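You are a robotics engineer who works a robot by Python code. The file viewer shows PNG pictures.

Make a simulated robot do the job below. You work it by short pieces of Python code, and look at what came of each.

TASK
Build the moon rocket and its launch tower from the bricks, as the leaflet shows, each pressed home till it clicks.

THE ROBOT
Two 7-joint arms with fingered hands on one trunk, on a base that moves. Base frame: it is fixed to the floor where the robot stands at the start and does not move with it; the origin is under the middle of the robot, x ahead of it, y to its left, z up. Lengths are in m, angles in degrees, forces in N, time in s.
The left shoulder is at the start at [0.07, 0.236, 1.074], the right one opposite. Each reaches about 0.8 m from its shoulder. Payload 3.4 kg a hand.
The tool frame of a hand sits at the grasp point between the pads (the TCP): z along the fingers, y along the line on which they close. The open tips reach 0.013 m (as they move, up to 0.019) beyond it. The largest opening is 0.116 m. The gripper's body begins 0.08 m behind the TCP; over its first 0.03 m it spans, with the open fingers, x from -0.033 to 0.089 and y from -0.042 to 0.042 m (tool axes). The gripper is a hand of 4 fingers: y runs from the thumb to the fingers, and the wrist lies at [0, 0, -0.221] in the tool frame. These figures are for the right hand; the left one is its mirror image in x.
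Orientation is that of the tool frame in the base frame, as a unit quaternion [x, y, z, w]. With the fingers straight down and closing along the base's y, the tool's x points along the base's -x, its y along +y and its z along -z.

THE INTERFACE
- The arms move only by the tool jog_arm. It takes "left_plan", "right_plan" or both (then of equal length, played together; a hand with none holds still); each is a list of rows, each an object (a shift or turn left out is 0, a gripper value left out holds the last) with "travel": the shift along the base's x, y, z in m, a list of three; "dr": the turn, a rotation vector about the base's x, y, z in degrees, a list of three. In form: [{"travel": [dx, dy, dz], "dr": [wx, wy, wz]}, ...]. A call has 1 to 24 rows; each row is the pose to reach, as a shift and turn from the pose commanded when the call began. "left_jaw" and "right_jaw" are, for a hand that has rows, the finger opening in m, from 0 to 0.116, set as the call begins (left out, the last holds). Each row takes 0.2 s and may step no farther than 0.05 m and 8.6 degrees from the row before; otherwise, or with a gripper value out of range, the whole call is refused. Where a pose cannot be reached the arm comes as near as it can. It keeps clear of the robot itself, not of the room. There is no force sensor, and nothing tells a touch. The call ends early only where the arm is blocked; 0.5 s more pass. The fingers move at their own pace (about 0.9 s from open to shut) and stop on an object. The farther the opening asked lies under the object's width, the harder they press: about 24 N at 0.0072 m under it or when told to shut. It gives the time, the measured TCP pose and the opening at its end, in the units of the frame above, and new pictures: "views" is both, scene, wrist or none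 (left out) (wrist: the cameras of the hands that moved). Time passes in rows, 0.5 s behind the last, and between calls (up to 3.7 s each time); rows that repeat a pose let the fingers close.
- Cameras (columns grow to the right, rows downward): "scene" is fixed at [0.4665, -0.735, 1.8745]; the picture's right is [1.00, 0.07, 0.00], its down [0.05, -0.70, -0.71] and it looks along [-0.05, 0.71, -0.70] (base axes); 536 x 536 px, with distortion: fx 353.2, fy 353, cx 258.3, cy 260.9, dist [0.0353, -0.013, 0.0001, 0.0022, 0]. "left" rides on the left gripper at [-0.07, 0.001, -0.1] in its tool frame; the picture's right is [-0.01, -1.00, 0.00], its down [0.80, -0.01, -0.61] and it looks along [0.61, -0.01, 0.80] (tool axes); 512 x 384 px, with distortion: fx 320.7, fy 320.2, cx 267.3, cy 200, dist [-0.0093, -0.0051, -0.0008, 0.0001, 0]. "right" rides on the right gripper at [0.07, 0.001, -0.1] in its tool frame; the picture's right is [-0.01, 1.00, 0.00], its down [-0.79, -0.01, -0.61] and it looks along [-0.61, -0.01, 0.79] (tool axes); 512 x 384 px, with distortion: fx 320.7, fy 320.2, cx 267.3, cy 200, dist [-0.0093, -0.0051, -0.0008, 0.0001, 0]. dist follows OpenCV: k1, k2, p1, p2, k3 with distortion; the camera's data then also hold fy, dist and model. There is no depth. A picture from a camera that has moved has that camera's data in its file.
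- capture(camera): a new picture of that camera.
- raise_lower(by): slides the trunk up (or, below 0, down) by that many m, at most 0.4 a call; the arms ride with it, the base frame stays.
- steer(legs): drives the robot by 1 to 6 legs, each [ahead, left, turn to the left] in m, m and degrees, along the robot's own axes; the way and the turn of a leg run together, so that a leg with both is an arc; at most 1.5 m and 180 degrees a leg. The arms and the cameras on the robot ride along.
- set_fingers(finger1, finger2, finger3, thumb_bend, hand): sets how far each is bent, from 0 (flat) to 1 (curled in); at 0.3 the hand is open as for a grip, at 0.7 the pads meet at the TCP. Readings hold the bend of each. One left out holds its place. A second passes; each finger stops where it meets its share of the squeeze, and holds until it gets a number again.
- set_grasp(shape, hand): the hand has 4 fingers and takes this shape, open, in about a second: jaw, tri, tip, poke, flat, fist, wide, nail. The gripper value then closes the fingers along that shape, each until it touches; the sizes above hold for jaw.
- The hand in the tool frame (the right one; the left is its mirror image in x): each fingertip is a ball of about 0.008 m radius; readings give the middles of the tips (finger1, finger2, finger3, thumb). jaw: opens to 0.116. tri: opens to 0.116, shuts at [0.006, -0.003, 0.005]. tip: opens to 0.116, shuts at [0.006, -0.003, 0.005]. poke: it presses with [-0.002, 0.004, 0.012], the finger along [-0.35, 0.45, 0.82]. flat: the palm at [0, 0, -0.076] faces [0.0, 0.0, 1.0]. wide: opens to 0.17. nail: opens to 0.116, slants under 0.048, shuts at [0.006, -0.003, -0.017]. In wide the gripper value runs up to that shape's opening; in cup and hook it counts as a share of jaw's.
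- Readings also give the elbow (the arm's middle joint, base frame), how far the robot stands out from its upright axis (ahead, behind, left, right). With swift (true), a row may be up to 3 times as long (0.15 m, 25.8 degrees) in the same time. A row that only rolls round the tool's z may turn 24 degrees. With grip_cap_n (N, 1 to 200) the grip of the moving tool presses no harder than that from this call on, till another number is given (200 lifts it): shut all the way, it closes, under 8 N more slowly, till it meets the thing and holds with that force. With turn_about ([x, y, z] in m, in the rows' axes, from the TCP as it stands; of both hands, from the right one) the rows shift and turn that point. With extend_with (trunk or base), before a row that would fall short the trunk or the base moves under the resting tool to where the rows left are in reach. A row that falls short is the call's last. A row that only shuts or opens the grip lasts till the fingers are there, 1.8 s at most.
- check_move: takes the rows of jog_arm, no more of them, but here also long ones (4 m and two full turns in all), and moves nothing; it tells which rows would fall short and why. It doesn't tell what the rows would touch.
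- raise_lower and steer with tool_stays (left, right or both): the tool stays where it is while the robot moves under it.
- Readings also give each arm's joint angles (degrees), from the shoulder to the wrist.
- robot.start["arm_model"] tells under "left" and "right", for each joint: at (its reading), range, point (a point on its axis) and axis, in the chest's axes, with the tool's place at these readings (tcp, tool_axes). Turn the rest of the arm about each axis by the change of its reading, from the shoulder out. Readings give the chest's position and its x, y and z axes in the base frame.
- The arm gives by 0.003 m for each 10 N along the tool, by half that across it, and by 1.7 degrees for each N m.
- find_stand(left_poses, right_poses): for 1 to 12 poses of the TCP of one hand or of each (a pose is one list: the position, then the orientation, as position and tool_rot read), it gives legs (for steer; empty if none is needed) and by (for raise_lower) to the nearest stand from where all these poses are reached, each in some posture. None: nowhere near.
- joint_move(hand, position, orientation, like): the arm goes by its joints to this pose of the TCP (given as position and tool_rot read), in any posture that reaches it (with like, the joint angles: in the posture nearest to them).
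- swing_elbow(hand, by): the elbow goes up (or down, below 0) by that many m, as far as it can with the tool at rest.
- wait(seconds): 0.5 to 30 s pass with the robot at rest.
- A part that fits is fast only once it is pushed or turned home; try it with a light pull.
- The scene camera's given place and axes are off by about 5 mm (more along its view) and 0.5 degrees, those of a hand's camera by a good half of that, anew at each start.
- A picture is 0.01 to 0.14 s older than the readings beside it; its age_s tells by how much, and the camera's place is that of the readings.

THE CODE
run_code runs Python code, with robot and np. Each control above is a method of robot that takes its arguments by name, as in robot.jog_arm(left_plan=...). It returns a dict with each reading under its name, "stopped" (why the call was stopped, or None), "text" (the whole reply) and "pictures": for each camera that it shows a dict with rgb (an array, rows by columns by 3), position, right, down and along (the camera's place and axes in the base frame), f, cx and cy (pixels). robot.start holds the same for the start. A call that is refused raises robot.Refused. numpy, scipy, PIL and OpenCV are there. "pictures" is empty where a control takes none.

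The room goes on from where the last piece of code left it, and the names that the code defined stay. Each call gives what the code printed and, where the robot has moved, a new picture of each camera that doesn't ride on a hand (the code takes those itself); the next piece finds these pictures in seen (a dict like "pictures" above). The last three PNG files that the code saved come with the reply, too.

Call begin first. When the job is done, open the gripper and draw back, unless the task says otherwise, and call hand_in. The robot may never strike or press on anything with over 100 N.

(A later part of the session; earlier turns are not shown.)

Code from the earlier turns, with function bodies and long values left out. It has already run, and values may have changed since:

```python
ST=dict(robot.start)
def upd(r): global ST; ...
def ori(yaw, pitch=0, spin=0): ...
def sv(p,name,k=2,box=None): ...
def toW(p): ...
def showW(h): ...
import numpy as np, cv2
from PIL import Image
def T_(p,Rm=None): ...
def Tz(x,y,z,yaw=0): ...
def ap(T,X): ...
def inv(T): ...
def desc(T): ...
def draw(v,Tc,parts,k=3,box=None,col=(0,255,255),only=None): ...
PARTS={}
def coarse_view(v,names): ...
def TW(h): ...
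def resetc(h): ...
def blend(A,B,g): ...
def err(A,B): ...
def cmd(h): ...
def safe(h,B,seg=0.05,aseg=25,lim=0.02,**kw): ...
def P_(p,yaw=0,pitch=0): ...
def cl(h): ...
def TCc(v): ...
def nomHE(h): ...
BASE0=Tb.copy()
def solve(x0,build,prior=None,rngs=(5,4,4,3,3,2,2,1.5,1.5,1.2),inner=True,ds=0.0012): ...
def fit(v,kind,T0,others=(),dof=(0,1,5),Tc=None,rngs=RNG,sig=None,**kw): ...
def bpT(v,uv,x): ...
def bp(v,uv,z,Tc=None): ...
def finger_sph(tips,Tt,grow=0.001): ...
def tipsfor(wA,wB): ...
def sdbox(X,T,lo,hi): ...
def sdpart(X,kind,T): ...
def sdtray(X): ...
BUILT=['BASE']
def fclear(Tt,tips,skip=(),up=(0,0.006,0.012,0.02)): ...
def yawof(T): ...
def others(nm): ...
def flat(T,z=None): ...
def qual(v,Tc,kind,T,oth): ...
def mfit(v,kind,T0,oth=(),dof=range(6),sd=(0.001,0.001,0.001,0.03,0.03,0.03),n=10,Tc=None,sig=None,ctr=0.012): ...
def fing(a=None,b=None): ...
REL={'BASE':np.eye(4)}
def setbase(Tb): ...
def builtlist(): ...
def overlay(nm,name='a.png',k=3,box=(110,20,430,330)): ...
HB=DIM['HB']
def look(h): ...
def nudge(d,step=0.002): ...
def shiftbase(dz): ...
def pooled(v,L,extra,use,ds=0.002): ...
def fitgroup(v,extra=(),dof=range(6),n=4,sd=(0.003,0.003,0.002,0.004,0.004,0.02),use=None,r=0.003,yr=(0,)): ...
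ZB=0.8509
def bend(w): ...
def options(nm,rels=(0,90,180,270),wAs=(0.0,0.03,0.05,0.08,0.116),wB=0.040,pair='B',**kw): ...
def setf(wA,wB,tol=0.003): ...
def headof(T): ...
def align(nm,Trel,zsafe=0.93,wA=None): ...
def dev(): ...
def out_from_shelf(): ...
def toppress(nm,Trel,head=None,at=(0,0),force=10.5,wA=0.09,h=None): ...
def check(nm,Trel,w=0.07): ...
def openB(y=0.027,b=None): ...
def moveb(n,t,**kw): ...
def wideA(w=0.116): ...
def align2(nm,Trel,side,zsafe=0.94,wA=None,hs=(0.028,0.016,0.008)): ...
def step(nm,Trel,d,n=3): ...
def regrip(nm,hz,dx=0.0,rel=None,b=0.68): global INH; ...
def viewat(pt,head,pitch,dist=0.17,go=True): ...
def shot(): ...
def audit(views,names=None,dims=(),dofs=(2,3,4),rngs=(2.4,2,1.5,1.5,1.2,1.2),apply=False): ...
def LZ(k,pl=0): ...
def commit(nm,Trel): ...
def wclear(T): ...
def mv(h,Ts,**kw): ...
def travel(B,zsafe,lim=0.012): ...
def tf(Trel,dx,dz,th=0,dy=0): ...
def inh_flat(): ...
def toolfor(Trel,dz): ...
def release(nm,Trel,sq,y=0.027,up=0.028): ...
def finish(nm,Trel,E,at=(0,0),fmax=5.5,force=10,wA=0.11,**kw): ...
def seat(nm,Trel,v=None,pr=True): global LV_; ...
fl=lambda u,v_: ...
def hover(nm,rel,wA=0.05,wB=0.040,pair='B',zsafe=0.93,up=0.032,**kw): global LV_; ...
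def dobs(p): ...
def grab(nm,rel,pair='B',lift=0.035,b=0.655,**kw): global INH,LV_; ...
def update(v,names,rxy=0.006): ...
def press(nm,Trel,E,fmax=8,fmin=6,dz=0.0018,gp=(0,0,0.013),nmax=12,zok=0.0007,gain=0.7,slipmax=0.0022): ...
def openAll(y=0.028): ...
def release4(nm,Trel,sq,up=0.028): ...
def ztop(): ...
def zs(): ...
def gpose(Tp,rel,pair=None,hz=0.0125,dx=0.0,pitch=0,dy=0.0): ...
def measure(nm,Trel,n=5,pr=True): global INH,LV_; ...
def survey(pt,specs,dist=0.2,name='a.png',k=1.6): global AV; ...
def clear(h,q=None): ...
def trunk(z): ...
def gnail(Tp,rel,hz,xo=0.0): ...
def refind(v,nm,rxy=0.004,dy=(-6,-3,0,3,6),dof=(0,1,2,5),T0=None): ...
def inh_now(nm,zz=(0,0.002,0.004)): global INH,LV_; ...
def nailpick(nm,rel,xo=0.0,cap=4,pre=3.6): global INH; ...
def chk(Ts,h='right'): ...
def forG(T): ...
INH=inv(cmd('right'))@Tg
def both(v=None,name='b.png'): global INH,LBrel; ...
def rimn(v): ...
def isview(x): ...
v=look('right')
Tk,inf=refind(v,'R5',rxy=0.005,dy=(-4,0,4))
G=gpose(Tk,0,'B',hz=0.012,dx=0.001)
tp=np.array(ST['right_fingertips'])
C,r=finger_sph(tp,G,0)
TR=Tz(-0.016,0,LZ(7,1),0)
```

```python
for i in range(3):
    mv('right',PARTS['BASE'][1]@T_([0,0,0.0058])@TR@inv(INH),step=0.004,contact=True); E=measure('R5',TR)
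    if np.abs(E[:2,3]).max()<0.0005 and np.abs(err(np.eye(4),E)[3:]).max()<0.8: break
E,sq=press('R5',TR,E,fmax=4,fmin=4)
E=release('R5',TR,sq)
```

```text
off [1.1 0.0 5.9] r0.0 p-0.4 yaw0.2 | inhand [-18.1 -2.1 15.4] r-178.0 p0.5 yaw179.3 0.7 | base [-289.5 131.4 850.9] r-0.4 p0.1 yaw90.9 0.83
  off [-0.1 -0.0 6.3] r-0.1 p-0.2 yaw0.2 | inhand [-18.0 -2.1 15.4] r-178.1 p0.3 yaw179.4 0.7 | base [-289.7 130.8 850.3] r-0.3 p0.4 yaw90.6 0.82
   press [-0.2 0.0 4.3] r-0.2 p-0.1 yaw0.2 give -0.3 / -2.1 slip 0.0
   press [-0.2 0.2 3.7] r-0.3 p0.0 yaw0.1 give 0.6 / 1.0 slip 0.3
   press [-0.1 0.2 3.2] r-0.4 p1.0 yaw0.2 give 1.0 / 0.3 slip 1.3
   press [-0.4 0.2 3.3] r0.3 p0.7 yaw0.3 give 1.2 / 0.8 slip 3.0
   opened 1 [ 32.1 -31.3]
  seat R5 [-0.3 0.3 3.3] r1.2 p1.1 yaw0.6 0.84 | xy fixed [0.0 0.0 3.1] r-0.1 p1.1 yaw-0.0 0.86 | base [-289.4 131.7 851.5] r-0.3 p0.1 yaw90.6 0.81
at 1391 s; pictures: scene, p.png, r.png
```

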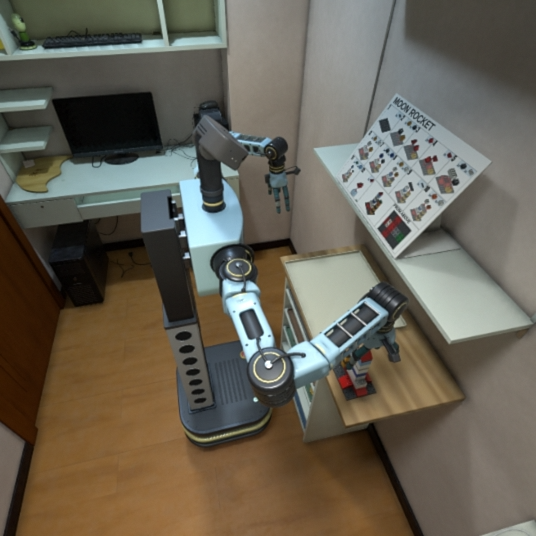

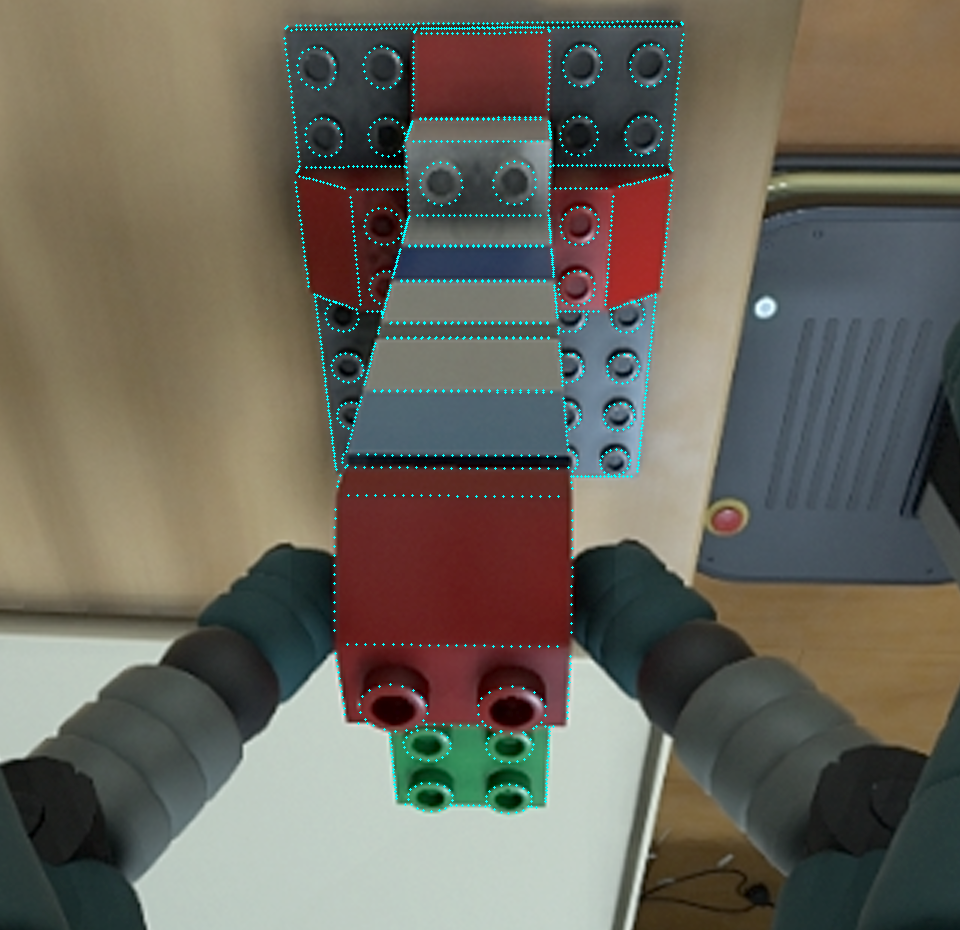

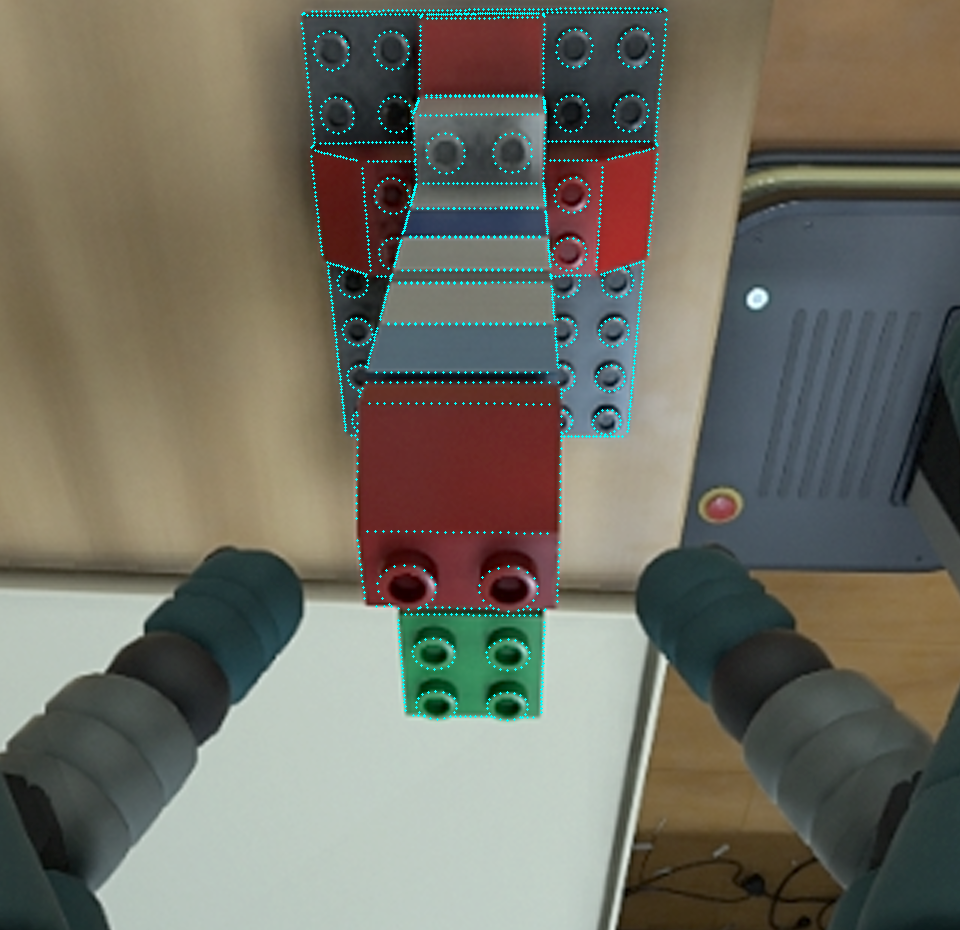

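```python
toppress('R5',TR,at=(-0.001,0),force=9.5,wA=0.11); E=check('R5',TR)
```

```text
top press [ 2.9  4.9  7.7 10. ] travel 15.3 [ 0.6  0.2 10.   0.5 -0.7  0.1]
  tips [[58.1, 6.1], [42.2, 5.9], [-42.1, 6.0], [-57.4, 5.1]] [0.35, 0.47, 0.47, 0.35]
  seat R5 [0.4 0.3 -0.4] r0.5 p-0.3 yaw0.3 0.89 | xy fixed [0.0 0.0 -0.1] r-0.6 p0.3 yaw-0.0 0.87 | base [-290.6 132.5 850.9] r0.0 p0.1 yaw90.7 0.82
at 1400 s; pictures: scene, r.png
```

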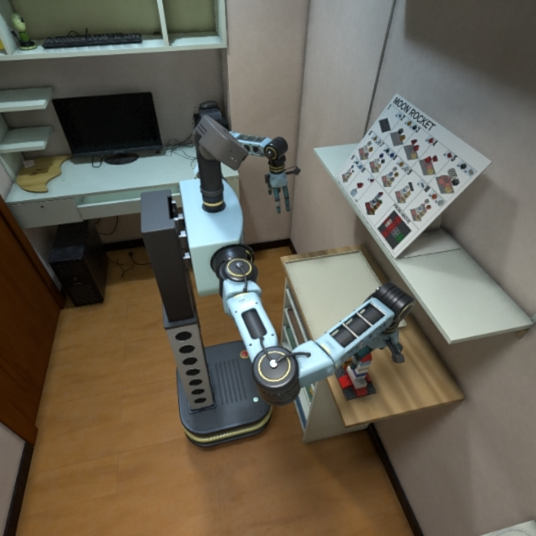

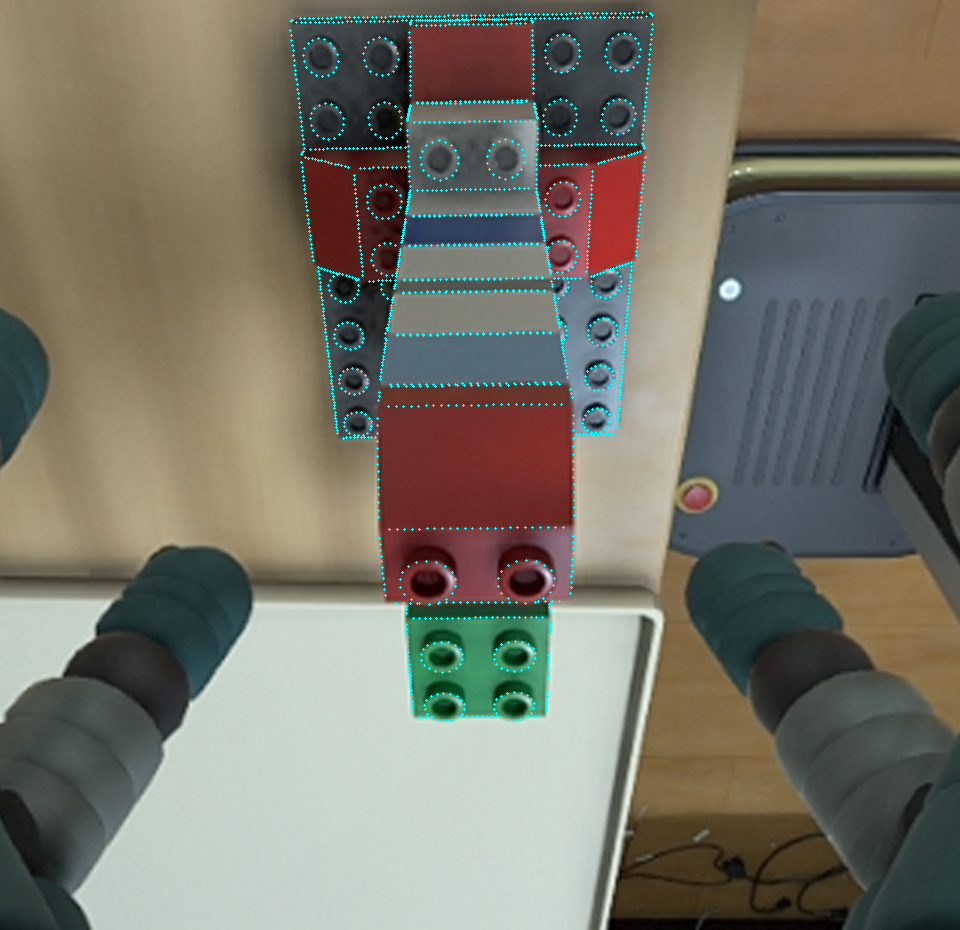

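```python
commit('R5',TR)
print(desc(BASE0) if isinstance(BASE0,np.ndarray) else BASE0, HB, ztop())
```

```text
[-74.3 114.0 851.2] r0.0 p0.0 yaw91.9 0.0064 1.0213
at 1400 s; pictures: none, as the robot has not moved
```

```python
mv('right',P_([-0.30,0.11,1.075],92,0),step=0.02); setf(0.116,0.116)
moveb(-0.80,0.47); cl('right'); showW('left'); print(ST['robot x, y, heading'], toW([0,0,0]))
V=[viewat([0.016,0,0.095],hd,pt,0.23) for hd,pt in [(0,30),(40,35),(-25,30)]]
for x in V: print(desc(x),fclear(x,tipsfor(0.116,0.116),up=(0,)),round(wclear(x),3))
chk([P_([-0.45,0.10,1.06],40,20),V[1],V[0],V[2]])
```

```text
base [-0.8002  0.4664  0.    ] 17.6 None
right W [-0.4245  0.0586  1.076 ] z [-0.003  0.    -1.   ] x [ 0.033 -0.999 -0.   ] w 0.1176 q [86.7, 90.3, -70.5, 114.9, -83.1, 104.6, 23.8] el [-0.7  -0.04  1.22] stop None
   clear {'up': 0.447, 'fore': 0.19, 'hand': 0.179, 'cam': 0.204, 'upM': 0.391, 'foreM': 0.255}
left W [-0.4605  0.7666  1.0538] z [ 0.085 -0.001 -0.996] x [-0.996 -0.002 -0.085] w 0.1155 q [117.9, 88.8, -103.5, 137.4, -82.6, 96.0, -41.0] el [-0.7   0.98  1.22] stop None
[0.1345, -0.0205, 17.6] [-0.9223  0.5264  0.    ]
[-381.2 147.8 1009.0] r180.0 p30.0 yaw180.0 [('R5', 51.3), ('LB', 53.6), ('G', 57.0)] 0.203
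[-363.5 86.5 1000.9] r-180.0 p35.0 yaw-140.0 [('R5', 44.8), ('LB', 45.7), ('W1', 52.4)] 0.188
[-373.0 186.1 1009.0] r-180.0 p30.0 yaw155.0 [('G', 47.2), ('O', 50.9), ('GP', 64.2)] 0.192
every row is in reach
right fingertips at the last pose, as now bent (base frame): [[0.622, -0.09, 0.995], [0.654, -0.096, 1.014], [0.637, -0.226, 1.015], [0.605, -0.222, 0.996]]
at 1407 s; pictures: scene
```

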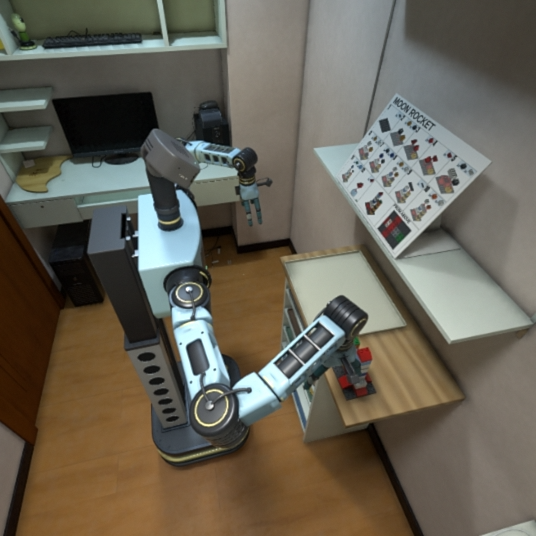

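```python
setbase(flat(PARTS['BASE'][1],ZB))
safe('right',P_([-0.43,0.07,1.05],45,25),seg=0.1,aseg=30)
AV=[]
for i,x in enumerate([V[1],V[0],V[2]]):
    safe('right',x,seg=0.06,aseg=20); v=shot(); AV.append(v); sv(v['rgb'][::-1,::-1],'v%d.png'%i,2.2)
cl('right')
```

```text
view [-289.4 132.3 850.7] r-0.2 p-0.0 yaw90.9 0.85
  view [-289.6 131.7 850.5] r-0.2 p-0.0 yaw90.7 0.81
  view [-289.6 131.6 850.8] r-0.1 p-0.0 yaw90.8 0.86
right W [-0.3724  0.1871  1.0087] z [ 0.453 -0.214 -0.865] x [-0.784  0.367 -0.501] w 0.1176 q [41.5, 68.6, -40.8, 139.5, -129.0, 101.0, 171.2] el [-0.63 -0.02  1.13] stop None
   clear {'up': 0.382, 'fore': 0.227, 'hand': 0.193, 'cam': 0.293, 'upM': 0.304, 'foreM': 0.197}
at 1417 s; pictures: scene, v0.png, v1.png, v2.png
```

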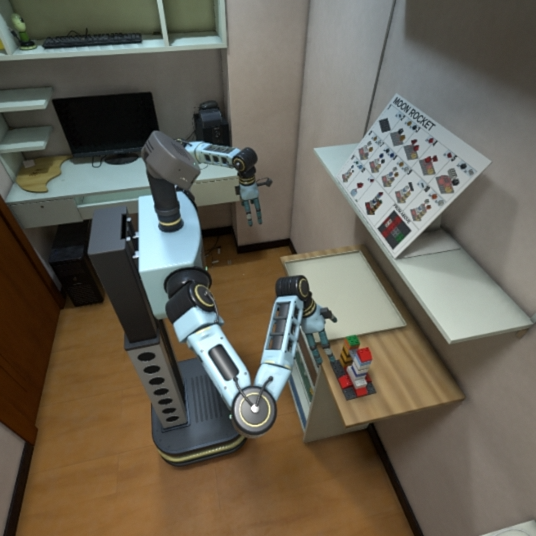

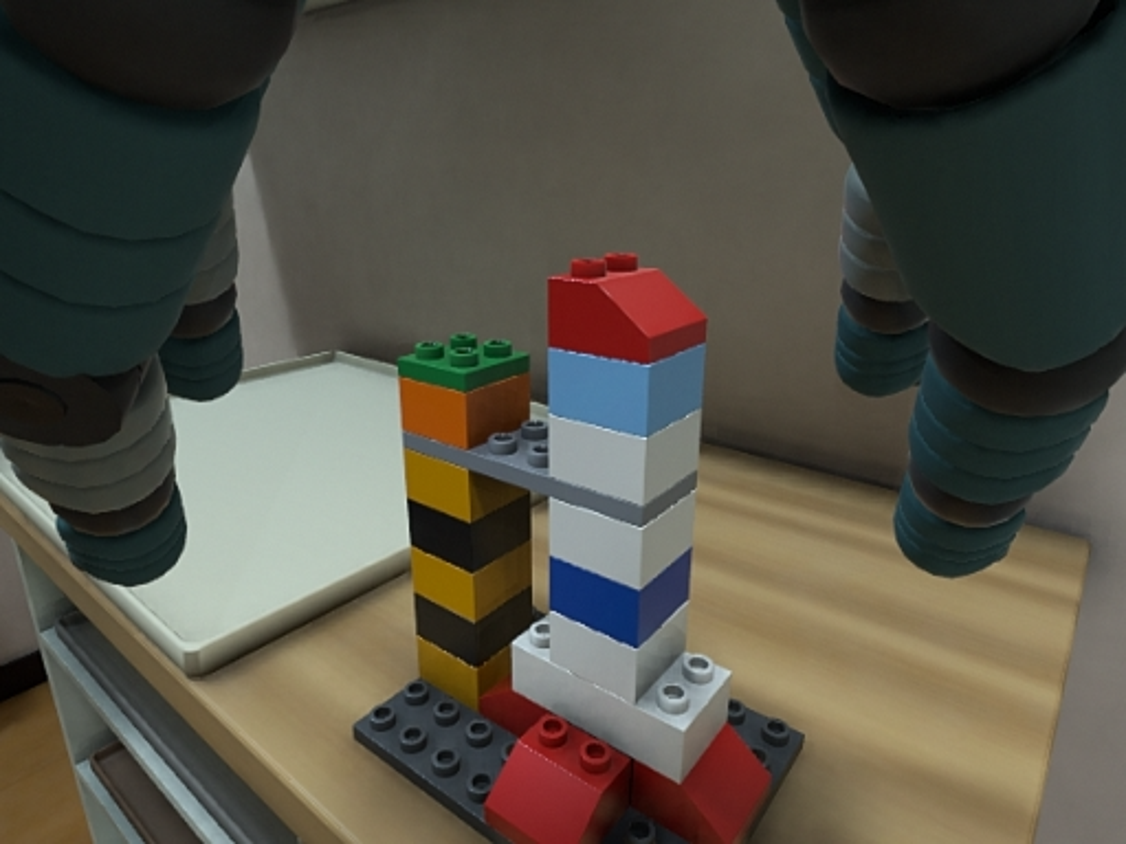

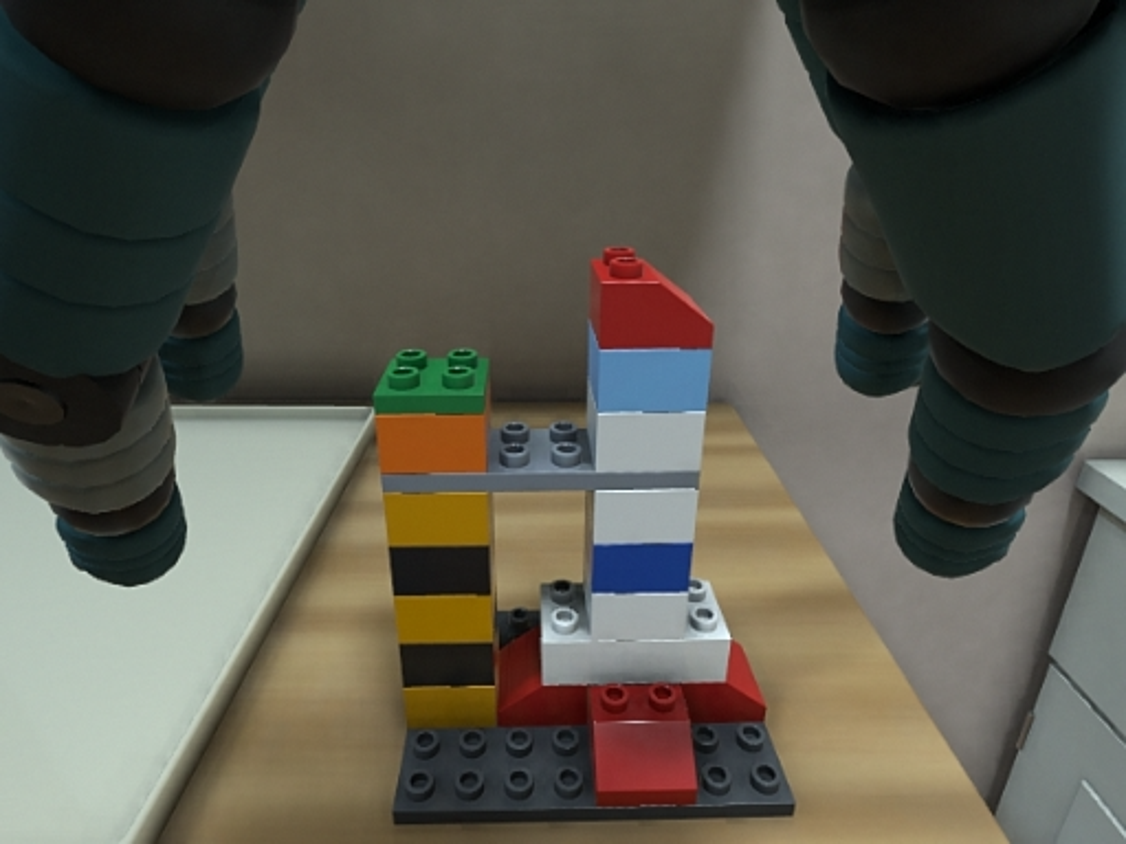

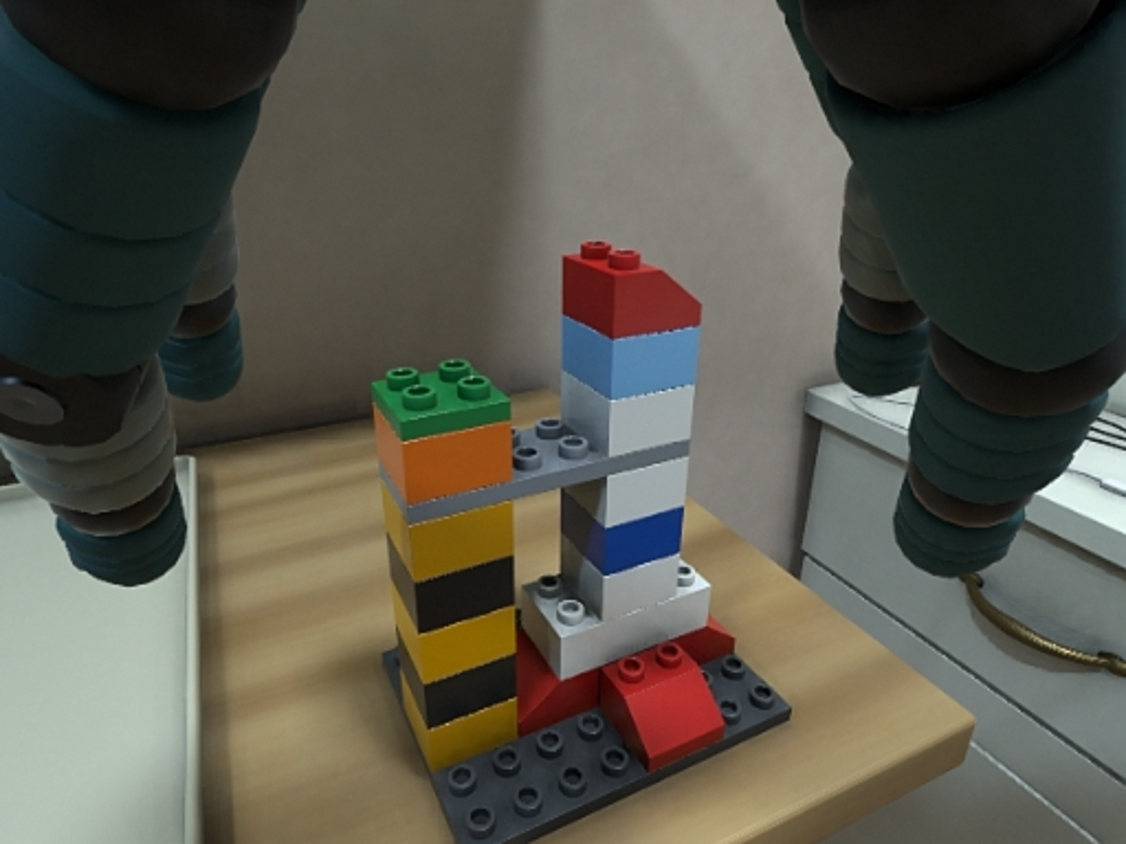

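```python
RL=audit(AV)
print([(n,round((RL[n][2,3]-REL[n][2,3])*1000,2)) for n in BUILT if n!='BASE'])
```

```text
median 0.22
   K1 [-16.0 0.1 4.2] r5.1 p0.7 yaw0.0 top 16.63
   Y2 [48.0 0.0 7.0] r0.1 p0.9 yaw-90.0 top 19.40
   R3 [16.0 0.0 6.9] r0.2 p0.4 yaw-180.0 top 19.34
   R1 [-16.0 -32.0 6.8] r0.0 p0.0 yaw90.0 top 19.20
   R2 [-16.0 32.0 7.1] r0.1 p0.3 yaw-90.0 top 19.53
   R4 [-48.0 0.0 6.6] r0.4 p0.5 yaw0.0 top 19.04
   K2 [48.0 0.0 26.4] r-0.0 p-0.4 yaw-90.0 top 38.83
   W42 [-16.0 -0.0 26.0] r-0.6 p-0.1 yaw0.0 top 38.37
   W3 [-16.0 -0.0 45.6] r-0.2 p0.3 yaw180.0 top 58.05
   Y1 [48.0 -0.0 45.4] r-0.1 p1.0 yaw-90.0 top 57.82
   B [-16.0 -0.0 64.6] r0.1 p-0.0 yaw-90.0 top 77.05
   K3 [48.0 -0.0 64.8] r-0.0 p-0.1 yaw-180.0 top 77.18
   W2 [-16.0 -0.0 83.6] r-0.3 p0.9 yaw-90.0 top 96.04
   Y3 [48.0 -0.0 83.6] r0.3 p0.0 yaw0.0 top 95.97
   GP [16.0 -0.0 103.0] r0.0 p0.1 yaw180.0 top 102.63
   W1 [-16.0 -0.0 109.6] r-0.1 p0.2 yaw180.0 top 122.01
   O [48.0 -0.0 109.9] r0.4 p-0.0 yaw-0.0 top 122.31
   G [48.0 -0.0 128.8] r-0.1 p-0.2 yaw-0.0 top 128.37
   LB [-16.0 -0.0 129.0] r0.4 p0.0 yaw-90.0 top 141.39
   R5 [-16.0 0.0 147.9] r-0.4 p-0.0 yaw-0.0 top 160.28
[('K1', np.float64(-2.57)), ('Y2', np.float64(0.2)), ('R3', np.float64(0.14)), ('R1', np.float64(0.0)), ('R2', np.float64(0.33)), ('R4', np.float64(-0.16)), ('K2', np.float64(0.43)), ('W42', np.float64(-0.03)), ('W3', np.float64(0.45)), ('Y1', np.float64(0.22)), ('B', np.float64(0.25)), ('K3', np.float64(0.38)), ('W2', np.float64(0.04)), ('Y3', np.float64(-0.03)), ('GP', np.float64(0.23)), ('W1', np.float64(0.41)), ('O', np.float64(0.71)), ('G', np.float64(0.37)), ('LB', np.float64(0.59)), ('R5', np.float64(0.28))]
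at 1417 s; pictures: none, as the robot has not moved
```

```python
Tb=flat(AV[1]['Tb'],ZB); setbase(Tb)
safe('right',P_([-0.43,0.135,0.97],1,25),seg=0.06,aseg=20)
for i in range(2): upd(robot.set_fingers(hand='right',finger1=bend(0.07),thumb_bend=bend(0.07),finger2=0.08,finger3=0.08))
tp=np.array(ST['right_fingertips']); print(tp)
def pushpose(Tb,gap,hz=0.0095,pitch=25):
    Rr=ori(yawof(Tb)-90,pitch); c=ap(Tb,np.array([0.003,0.048+0.0075+gap,hz])); return T_(c-Rr.apply(tp[[0,3]].mean(0)),Rr)
print(ap(Tb,np.array([0,0.048,0])))
B0=pushpose(Tb,0.0); print(desc(B0),ap(B0,tp).round(4))
C,r=finger_sph(tp,B0,0); print({n:round(float((sdpart(C,*PARTS[n])-r).min())*1000,1) for n in BUILT if (sdpart(C,*PARTS[n])-r).min()<0.03})
box=ap(B0,np.array([[x,y,z] for x in(-0.033,0.089) for y in(-0.042,0.042) for z in(-0.08,-0.11)])); print('body min z',box[:,2].min(),'max n',box[:,0].max())
Tend=Tz(-0.077,0.115,ZB,91.5); B1=pushpose(Tend,0.0); print(desc(B1),wclear(B1)); chk([pushpose(Tb,0.02,0.03),B0,blend(B0,B1,0.5),B1])
```

```text
!! move problem [ 31.3  25.3  19.2  -0.8  -2.1 -13.1] None ['right hand out of reach, approached as far as the arm can: row 1 (row 1: joint 4 at its end (1 is at the shoulder); short by 0.023 m and 7.0 degrees)']
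Traceback (most recent call last):
  File "code160", line 3, in <module>
    safe('right',P_([-0.43,0.135,0.97],1,25),seg=0.06,aseg=20)
    ~~~~^^^^^^^^^^^^^^^^^^^^^^^^^^^^^^^^^^^^^^^^^^^^^^^^^^^^^^
  File "code21", line 34, in safe
    mv(h,blend(A,B,(i+1)/n),**kw); c=clear(h)
    ~~^^^^^^^^^^^^^^^^^^^^^^^^^^^
  File "code57", line 12, in mv
    return _mv(h,Ts,**kw)
  File "code21", line 26, in mv
    print('!! move problem',e.round(1),r['stopped'],[l for l in r['text'].split('\n') if 'short' in l or 'block' in l]); resetc(h); raise RuntimeError('move problem')
                                                                                                                                    ^^^^^^^^^^^^^^^^^^^^^^^^^^^^^^^^^^
RuntimeError: move problem
at 1418 s; pictures: scene
```

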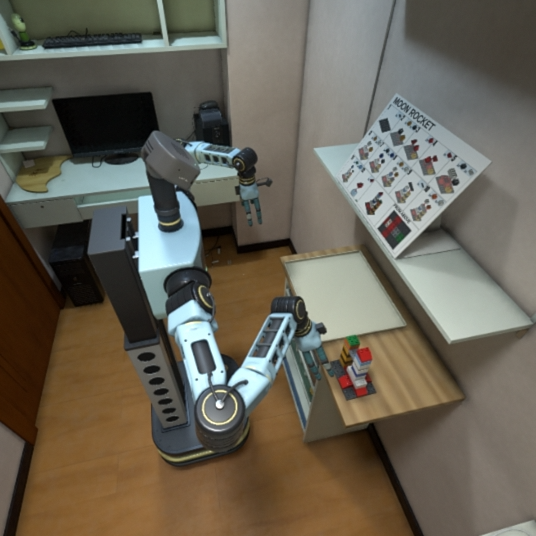

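```python
cl('right'); moveb(-0.85,0.48); cl('right')
chk([P_([-0.41,0.135,0.97],1,25)])
safe('right',P_([-0.41,0.135,0.97],1,25),seg=0.06,aseg=20); trunk(1.16)
for i in range(2): upd(robot.set_fingers(hand='right',finger1=bend(0.07),thumb_bend=bend(0.07),finger2=0.08,finger3=0.08))
tp=np.array(ST['right_fingertips']); print(tp)
def pushpose(Tb,gap,hz=0.0095,pitch=25):
    Rr=ori(yawof(Tb)-90,pitch); c=ap(Tb,np.array([0.003,0.048+0.0075+gap,hz])); return T_(c-Rr.apply(tp[[0,3]].mean(0)),Rr)
print(ap(Tb,np.array([0,0.048,0])))
B0=pushpose(Tb,0.0); print(desc(B0),ap(B0,tp).round(4))
C,r=finger_sph(tp,B0,0); print({n:round(float((sdpart(C,*PARTS[n])-r).min())*1000,1) for n in BUILT if (sdpart(C,*PARTS[n])-r).min()<0.03})
box=ap(B0,np.array([[x,y,z] for x in(-0.033,0.089) for y in(-0.042,0.042) for z in(-0.08,-0.11)])); print('body min z',box[:,2].min(),'max n',box[:,0].max())
Tend=Tz(-0.077,0.115,ZB,91.5); B1=pushpose(Tend,0.0); print(desc(B1),wclear(B1)); chk([pushpose(Tb,0.02,0.03),B0,blend(B0,B1,0.5),B1])
```

```text
right W [-0.3987  0.1603  0.9892] z [ 0.445 -0.105 -0.89 ] x [-0.871  0.182 -0.457] w 0.1174 q [32.7, 91.3, -37.7, 143.9, -119.1, 76.1, 159.4] el [-0.7  -0.04  1.21] stop None
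   clear {'up': 0.45, 'fore': 0.254, 'hand': 0.226, 'cam': 0.33, 'upM': 0.39, 'foreM': 0.205}
base [-0.8487  0.4818  0.    ] 17.4 None
right W [-0.4498  0.1726  0.9914] z [ 0.445 -0.103 -0.889] x [-0.871  0.18  -0.457] w 0.1174 q [32.9, 91.2, -37.4, 143.8, -118.7, 76.3, 159.2] el [-0.76 -0.03  1.21] stop None
   clear {'up': 0.498, 'fore': 0.303, 'hand': 0.269, 'cam': 0.374, 'upM': 0.435, 'foreM': 0.245}
every row is in reach
right fingertips at the last pose, as now bent (base frame): [[0.571, -0.16, 0.957], [0.604, -0.15, 0.973], [0.645, -0.275, 0.973], [0.614, -0.286, 0.957]]
chest 1.1593 left z 1.0079
[[ 0.019   0.0446  0.0053]
 [-0.0191  0.0847 -0.006 ]
 [-0.0188 -0.086  -0.0055]
 [ 0.0182 -0.044   0.0058]]
[-0.3376  0.1311  0.8509]
[-330.6 133.9 873.3] r180.0 p25.0 yaw-179.3 [[-0.3461  0.1783  0.8605]
 [-0.3169  0.2187  0.8868]
 [-0.3148  0.0481  0.8862]
 [-0.3441  0.0897  0.8603]]
{'BASE': -0.2, 'Y2': 19.8, 'R2': 3.9, 'R4': 21.2, 'K2': 16.7, 'W42': 25.3, 'Y1': 16.0, 'B': 27.6, 'K3': 16.4, 'W2': 26.8, 'Y3': 19.3, 'GP': 24.7, 'W1': 28.9, 'O': 27.4}
body min z 0.9081823055544401 max n -0.3339773767341698
[-118.0 116.6 873.3] r-180.0 p25.0 yaw-178.5 0.07314774103180695
right hand would fall short: row 4 (row 4: the arm is stretched; short by 0.008 m and 0.0 degrees; the last pose is in reach with the trunk moved by -0.1 m; with extend_with the robot looks for a place from which the rows are in reach)
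right fingertips at the last pose, as now bent (base frame): [[0.861, -0.111, 0.86], [0.876, -0.064, 0.886], [0.932, -0.225, 0.887], [0.891, -0.195, 0.861]]
at 1429 s; pictures: scene
```

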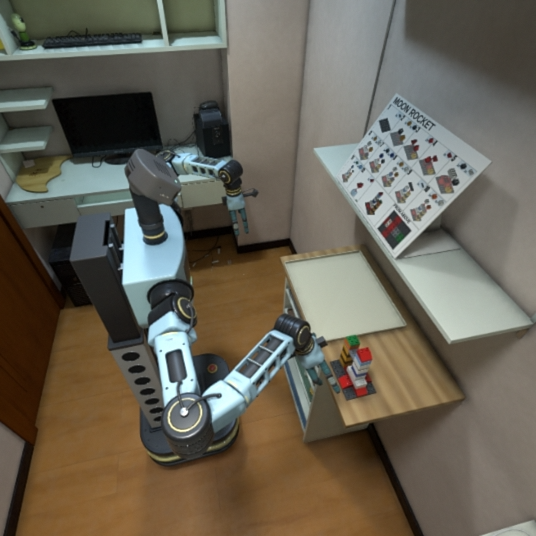

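```python
upd(robot.set_fingers(hand='right',finger1=bend(0.085),thumb_bend=bend(0.085))); tp=np.array(ST['right_fingertips']); print(tp)
safe('right',pushpose(Tb,0.03,0.06),seg=0.05); mv('right',pushpose(Tb,0.018,0.016),step=0.012)
v=look('right'); Tb2,inf=fitgroup(v,r=0.005); print(desc(Tb2),inf['inl']); setbase(Tb2); Tb=flat(Tb2)
e=mv('right',pushpose(Tb,0.008,0.0098),step=0.004,contact=True); print(e.round(1))
e=mv('right',pushpose(Tb,-0.02,0.0098),step=0.003,contact=True); print(e.round(1))
setbase(Tb@T_([0,-0.02,0])); v=look('right'); Tb2,inf=fitgroup(v,r=0.005); print(desc(Tb2),inf['inl']); setbase(Tb2)
Image.fromarray(draw(v,v['Tc'],builtlist(),2)[::-1,::-1]).save('a.png')
```

```text
[[ 0.02    0.0508  0.0061]
 [-0.0191  0.0847 -0.006 ]
 [-0.0188 -0.086  -0.0055]
 [ 0.0179 -0.0514  0.005 ]]
[-289.6 131.9 851.3] r-0.4 p-0.1 yaw91.1 0.73
[ 0.4 -0.4 -1.5 -0.2  0.3  0.1]
[-1.5 -1.5 -0.  -0.4 -0.1 -0.2]
[-272.6 133.2 850.8] r-0.3 p-0.2 yaw91.2 0.69
at 1436 s; pictures: scene, a.png
```

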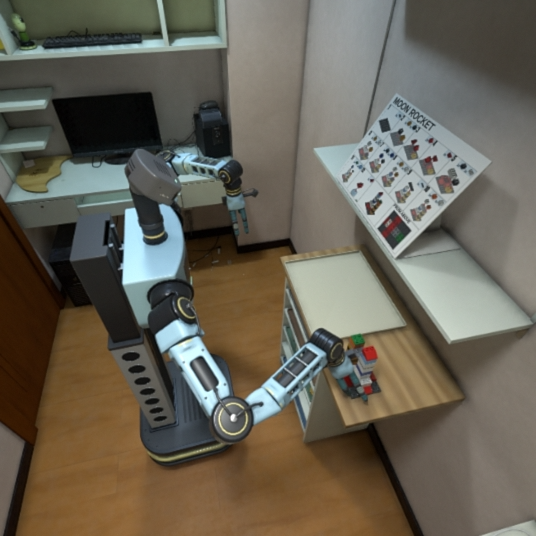

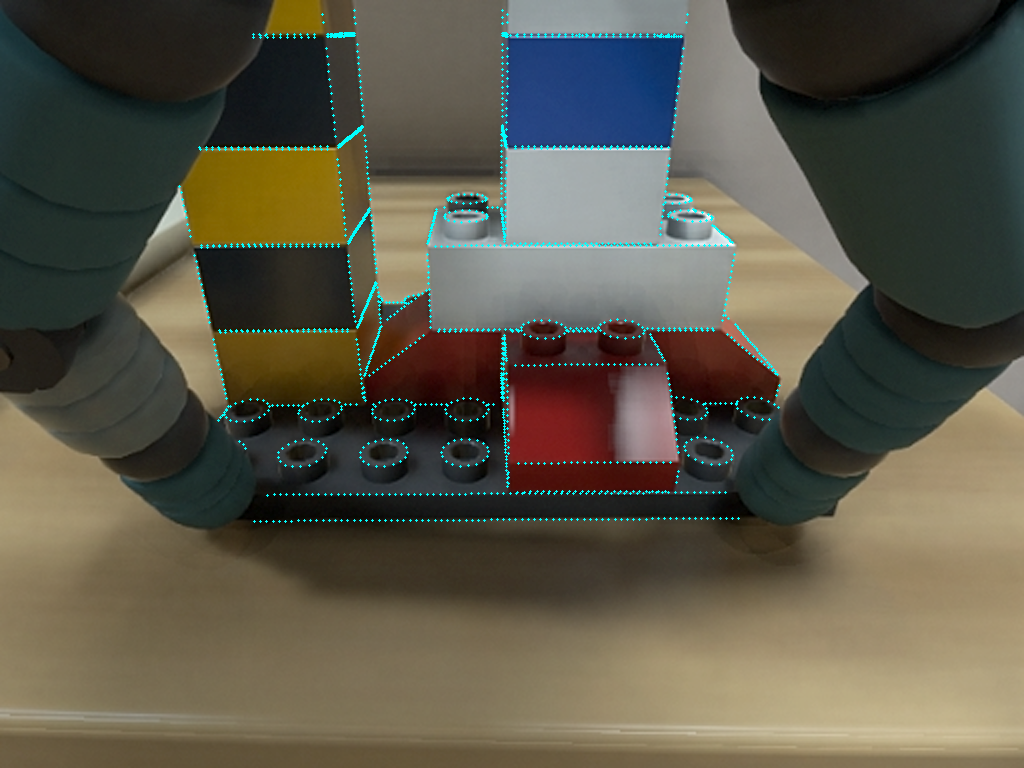

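```python
def pushto(n,t):
    Tb=flat(PARTS['BASE'][1]); H=cmd('right'); d=np.array([n,t,Tb[2,3]])-Tb[:3,3]
    e=mv('right',T_(d)@H,step=0.005,contact=True); setbase(T_(d)@Tb)
    v=look('right'); Tb2,inf=fitgroup(v,r=0.005); setbase(Tb2); print(desc(Tb2),inf['inl'],'dev',e[:3].round(1),'in hand',ap(inv(Tb2),ap(cmd('right'),tp[[0,3]])).round(4).tolist())
    Image.fromarray(draw(v,v['Tc'],builtlist(),2)[::-1,::-1]).save('a.png')
    assert inf['inl']>0.55 and abs(Tb2[2,3]-ZB)<0.003
for n,t in [(-0.24,0.130),(-0.205,0.127),(-0.17,0.124)]: pushto(n,t)
cl('right')
mv('right',T_([-0.015,0,0.003])@cmd('right'),step=0.005,contact=True); mv('right',T_([-0.095,0,0.03])@cmd('right'),step=0.025,contact=True)
moveb(-0.785,0.48); cl('right')
```

```text
[-240.7 138.3 849.5] r-0.4 p0.0 yaw91.3 0.74 dev [-0.4 -1.1  1.7] in hand [[0.0451, 0.0524, 0.0111], [-0.0571, 0.0513, 0.0129]]
[-206.4 131.3 849.8] r-0.2 p-0.3 yaw91.2 0.76 dev [-0.7 -0.6  0.7] in hand [[0.0407, 0.0512, 0.0103], [-0.0614, 0.05, 0.0127]]
[-172.3 126.6 850.8] r-0.4 p-0.1 yaw88.3 0.73 dev [-0.6  0.2  0.4] in hand [[0.0356, 0.0508, 0.0096], [-0.0664, 0.0444, 0.0116]]
right W [-0.2062  0.1133  0.8745] z [ 0.42   0.008 -0.908] x [-0.907 -0.022 -0.42 ] w 0.0927 q [53.3, 45.5, -44.6, 71.0, -124.9, 72.6, 103.0] el [-0.6   0.06  1.05] stop None
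   clear {'up': 0.368, 'fore': 0.109, 'hand': 0.109, 'cam': 0.261, 'upM': 0.352, 'foreM': 0.072}
base [-0.7858  0.4813  0.    ] 17.7 None
right W [-0.2526  0.1112  0.9082] z [ 0.423  0.006 -0.906] x [-0.906 -0.018 -0.423] w 0.0878 q [37.6, 69.5, -37.7, 106.0, -116.8, 73.7, 117.9] el [-0.63 -0.01  1.08] stop None
   clear {'up': 0.385, 'fore': 0.123, 'hand': 0.123, 'cam': 0.258, 'upM': 0.392, 'foreM': 0.129}
at 1449 s; pictures: scene, a.png
```

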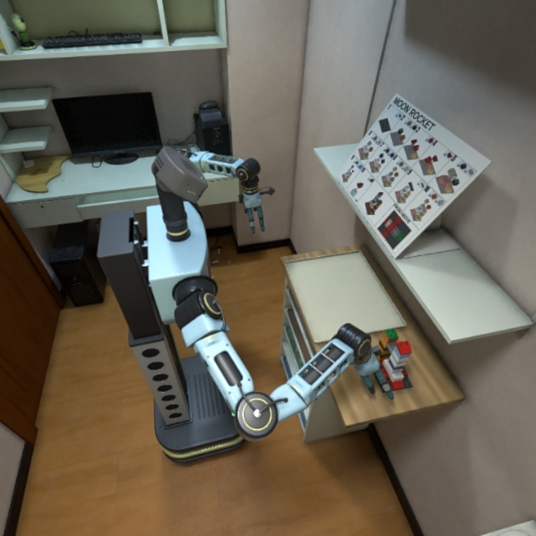

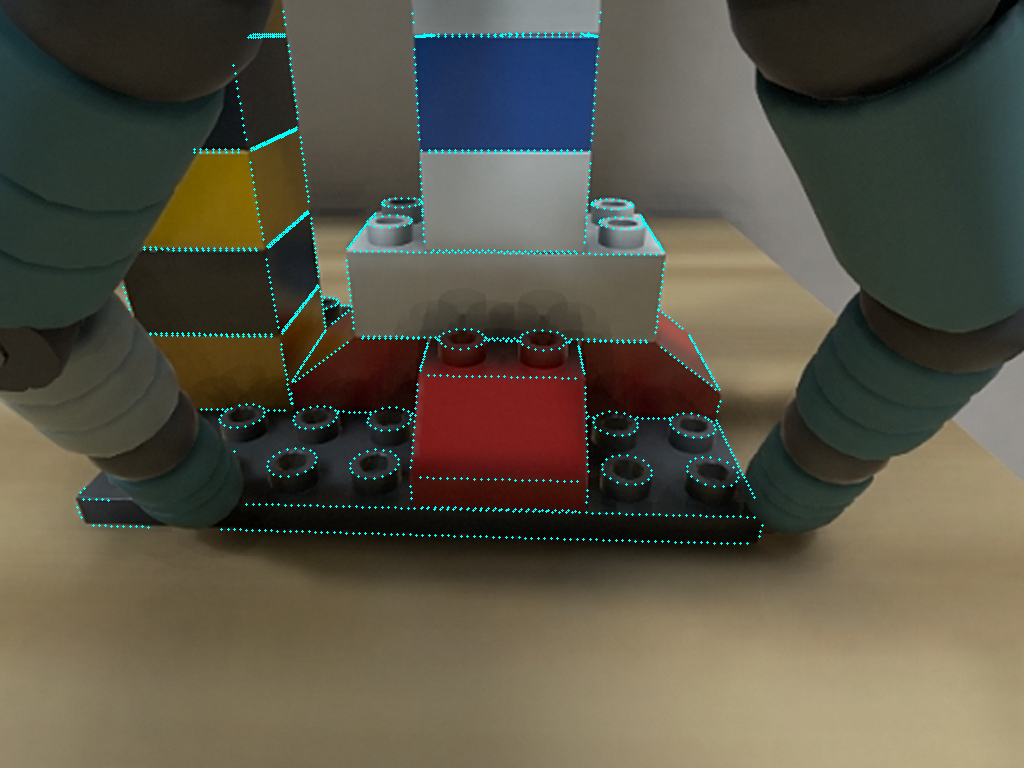

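```python
upd(robot.set_fingers(hand='right',finger1=bend(0.082),thumb_bend=bend(0.082))); tp=np.array(ST['right_fingertips']); print(tp)
v=look('right'); Tb2,inf=fitgroup(v,r=0.005); print(desc(Tb2),inf['inl']); setbase(Tb2); Tb=flat(Tb2,ZB)
Tq=Tz(Tb[0,3],Tb[1,3],ZB,90.0)@T_([0.001,0,0])
mv('right',pushpose(Tq,0.018,0.016),step=0.012)
v=look('right'); Tb2,inf=fitgroup(v,r=0.005); print(desc(Tb2),inf['inl']); setbase(Tb2); Tq=Tz(Tb2[0,3],Tb2[1,3],Tb2[2,3],90.0)@T_([0.001,0,0])
e=mv('right',pushpose(Tq,0.008,0.0095),step=0.004,contact=True); print(e.round(1))
e=mv('right',pushpose(Tq,-0.003,0.0095),step=0.003,contact=True); print(e.round(1))
for n in (-0.145,-0.12,-0.098,-0.080):
    pushto(n,PARTS['BASE'][1][1,3]); x=ap(inv(PARTS['BASE'][1]),ap(cmd('right'),tp[[0,3]]))[:,0]
    if abs(x.mean()-0.003)>0.009: print('drift'); break
cl('right')
```

```text
[[ 0.0197  0.0504  0.0051]
 [-0.0191  0.0847 -0.006 ]
 [-0.0188 -0.086  -0.0055]
 [ 0.0183 -0.0502  0.0041]]
[-172.6 126.8 851.4] r-0.3 p0.0 yaw88.1 0.8
[-171.4 127.3 850.7] r-0.5 p-0.1 yaw88.0 0.8
[-0.6 -2.1 -0.4 -0.2  0.2  0. ]
[-0.9  0.1  0.1 -0.2  0.2  0. ]
[-141.6 127.6 851.2] r-0.6 p-0.1 yaw90.0 0.73 dev [-0.9  0.3  0.6] in hand [[0.0541, 0.0562, 0.0087], [-0.0465, 0.0554, 0.0104]]
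[-120.2 127.2 851.9] r-0.4 p-0.1 yaw90.1 0.71 dev [-1.   0.1 -1.2] in hand [[0.0544, 0.056, 0.0078], [-0.0462, 0.0553, 0.0096]]
[-98.1 127.1 852.1] r-0.4 p-0.1 yaw90.0 0.74 dev [-1.3 -0.5 -0.5] in hand [[0.0545, 0.0559, 0.0076], [-0.0461, 0.0551, 0.0093]]
[-79.6 127.4 852.0] r-0.4 p-0.1 yaw90.5 0.72 dev [-0.6 -1.2 -0.3] in hand [[0.0546, 0.0558, 0.0077], [-0.046, 0.0558, 0.0094]]
right W [-0.1208  0.1299  0.8721] z [ 0.419 -0.003 -0.908] x [-0.908 -0.002 -0.419] w 0.085 q [56.7, 39.2, -45.6, 64.2, -128.1, 72.6, 103.6] el [-0.52  0.09  1.05] stop None
   clear {'up': 0.289, 'fore': 0.073, 'hand': 0.073, 'cam': 0.219, 'upM': 0.359, 'foreM': 0.078}
at 1460 s; pictures: scene, a.png
```

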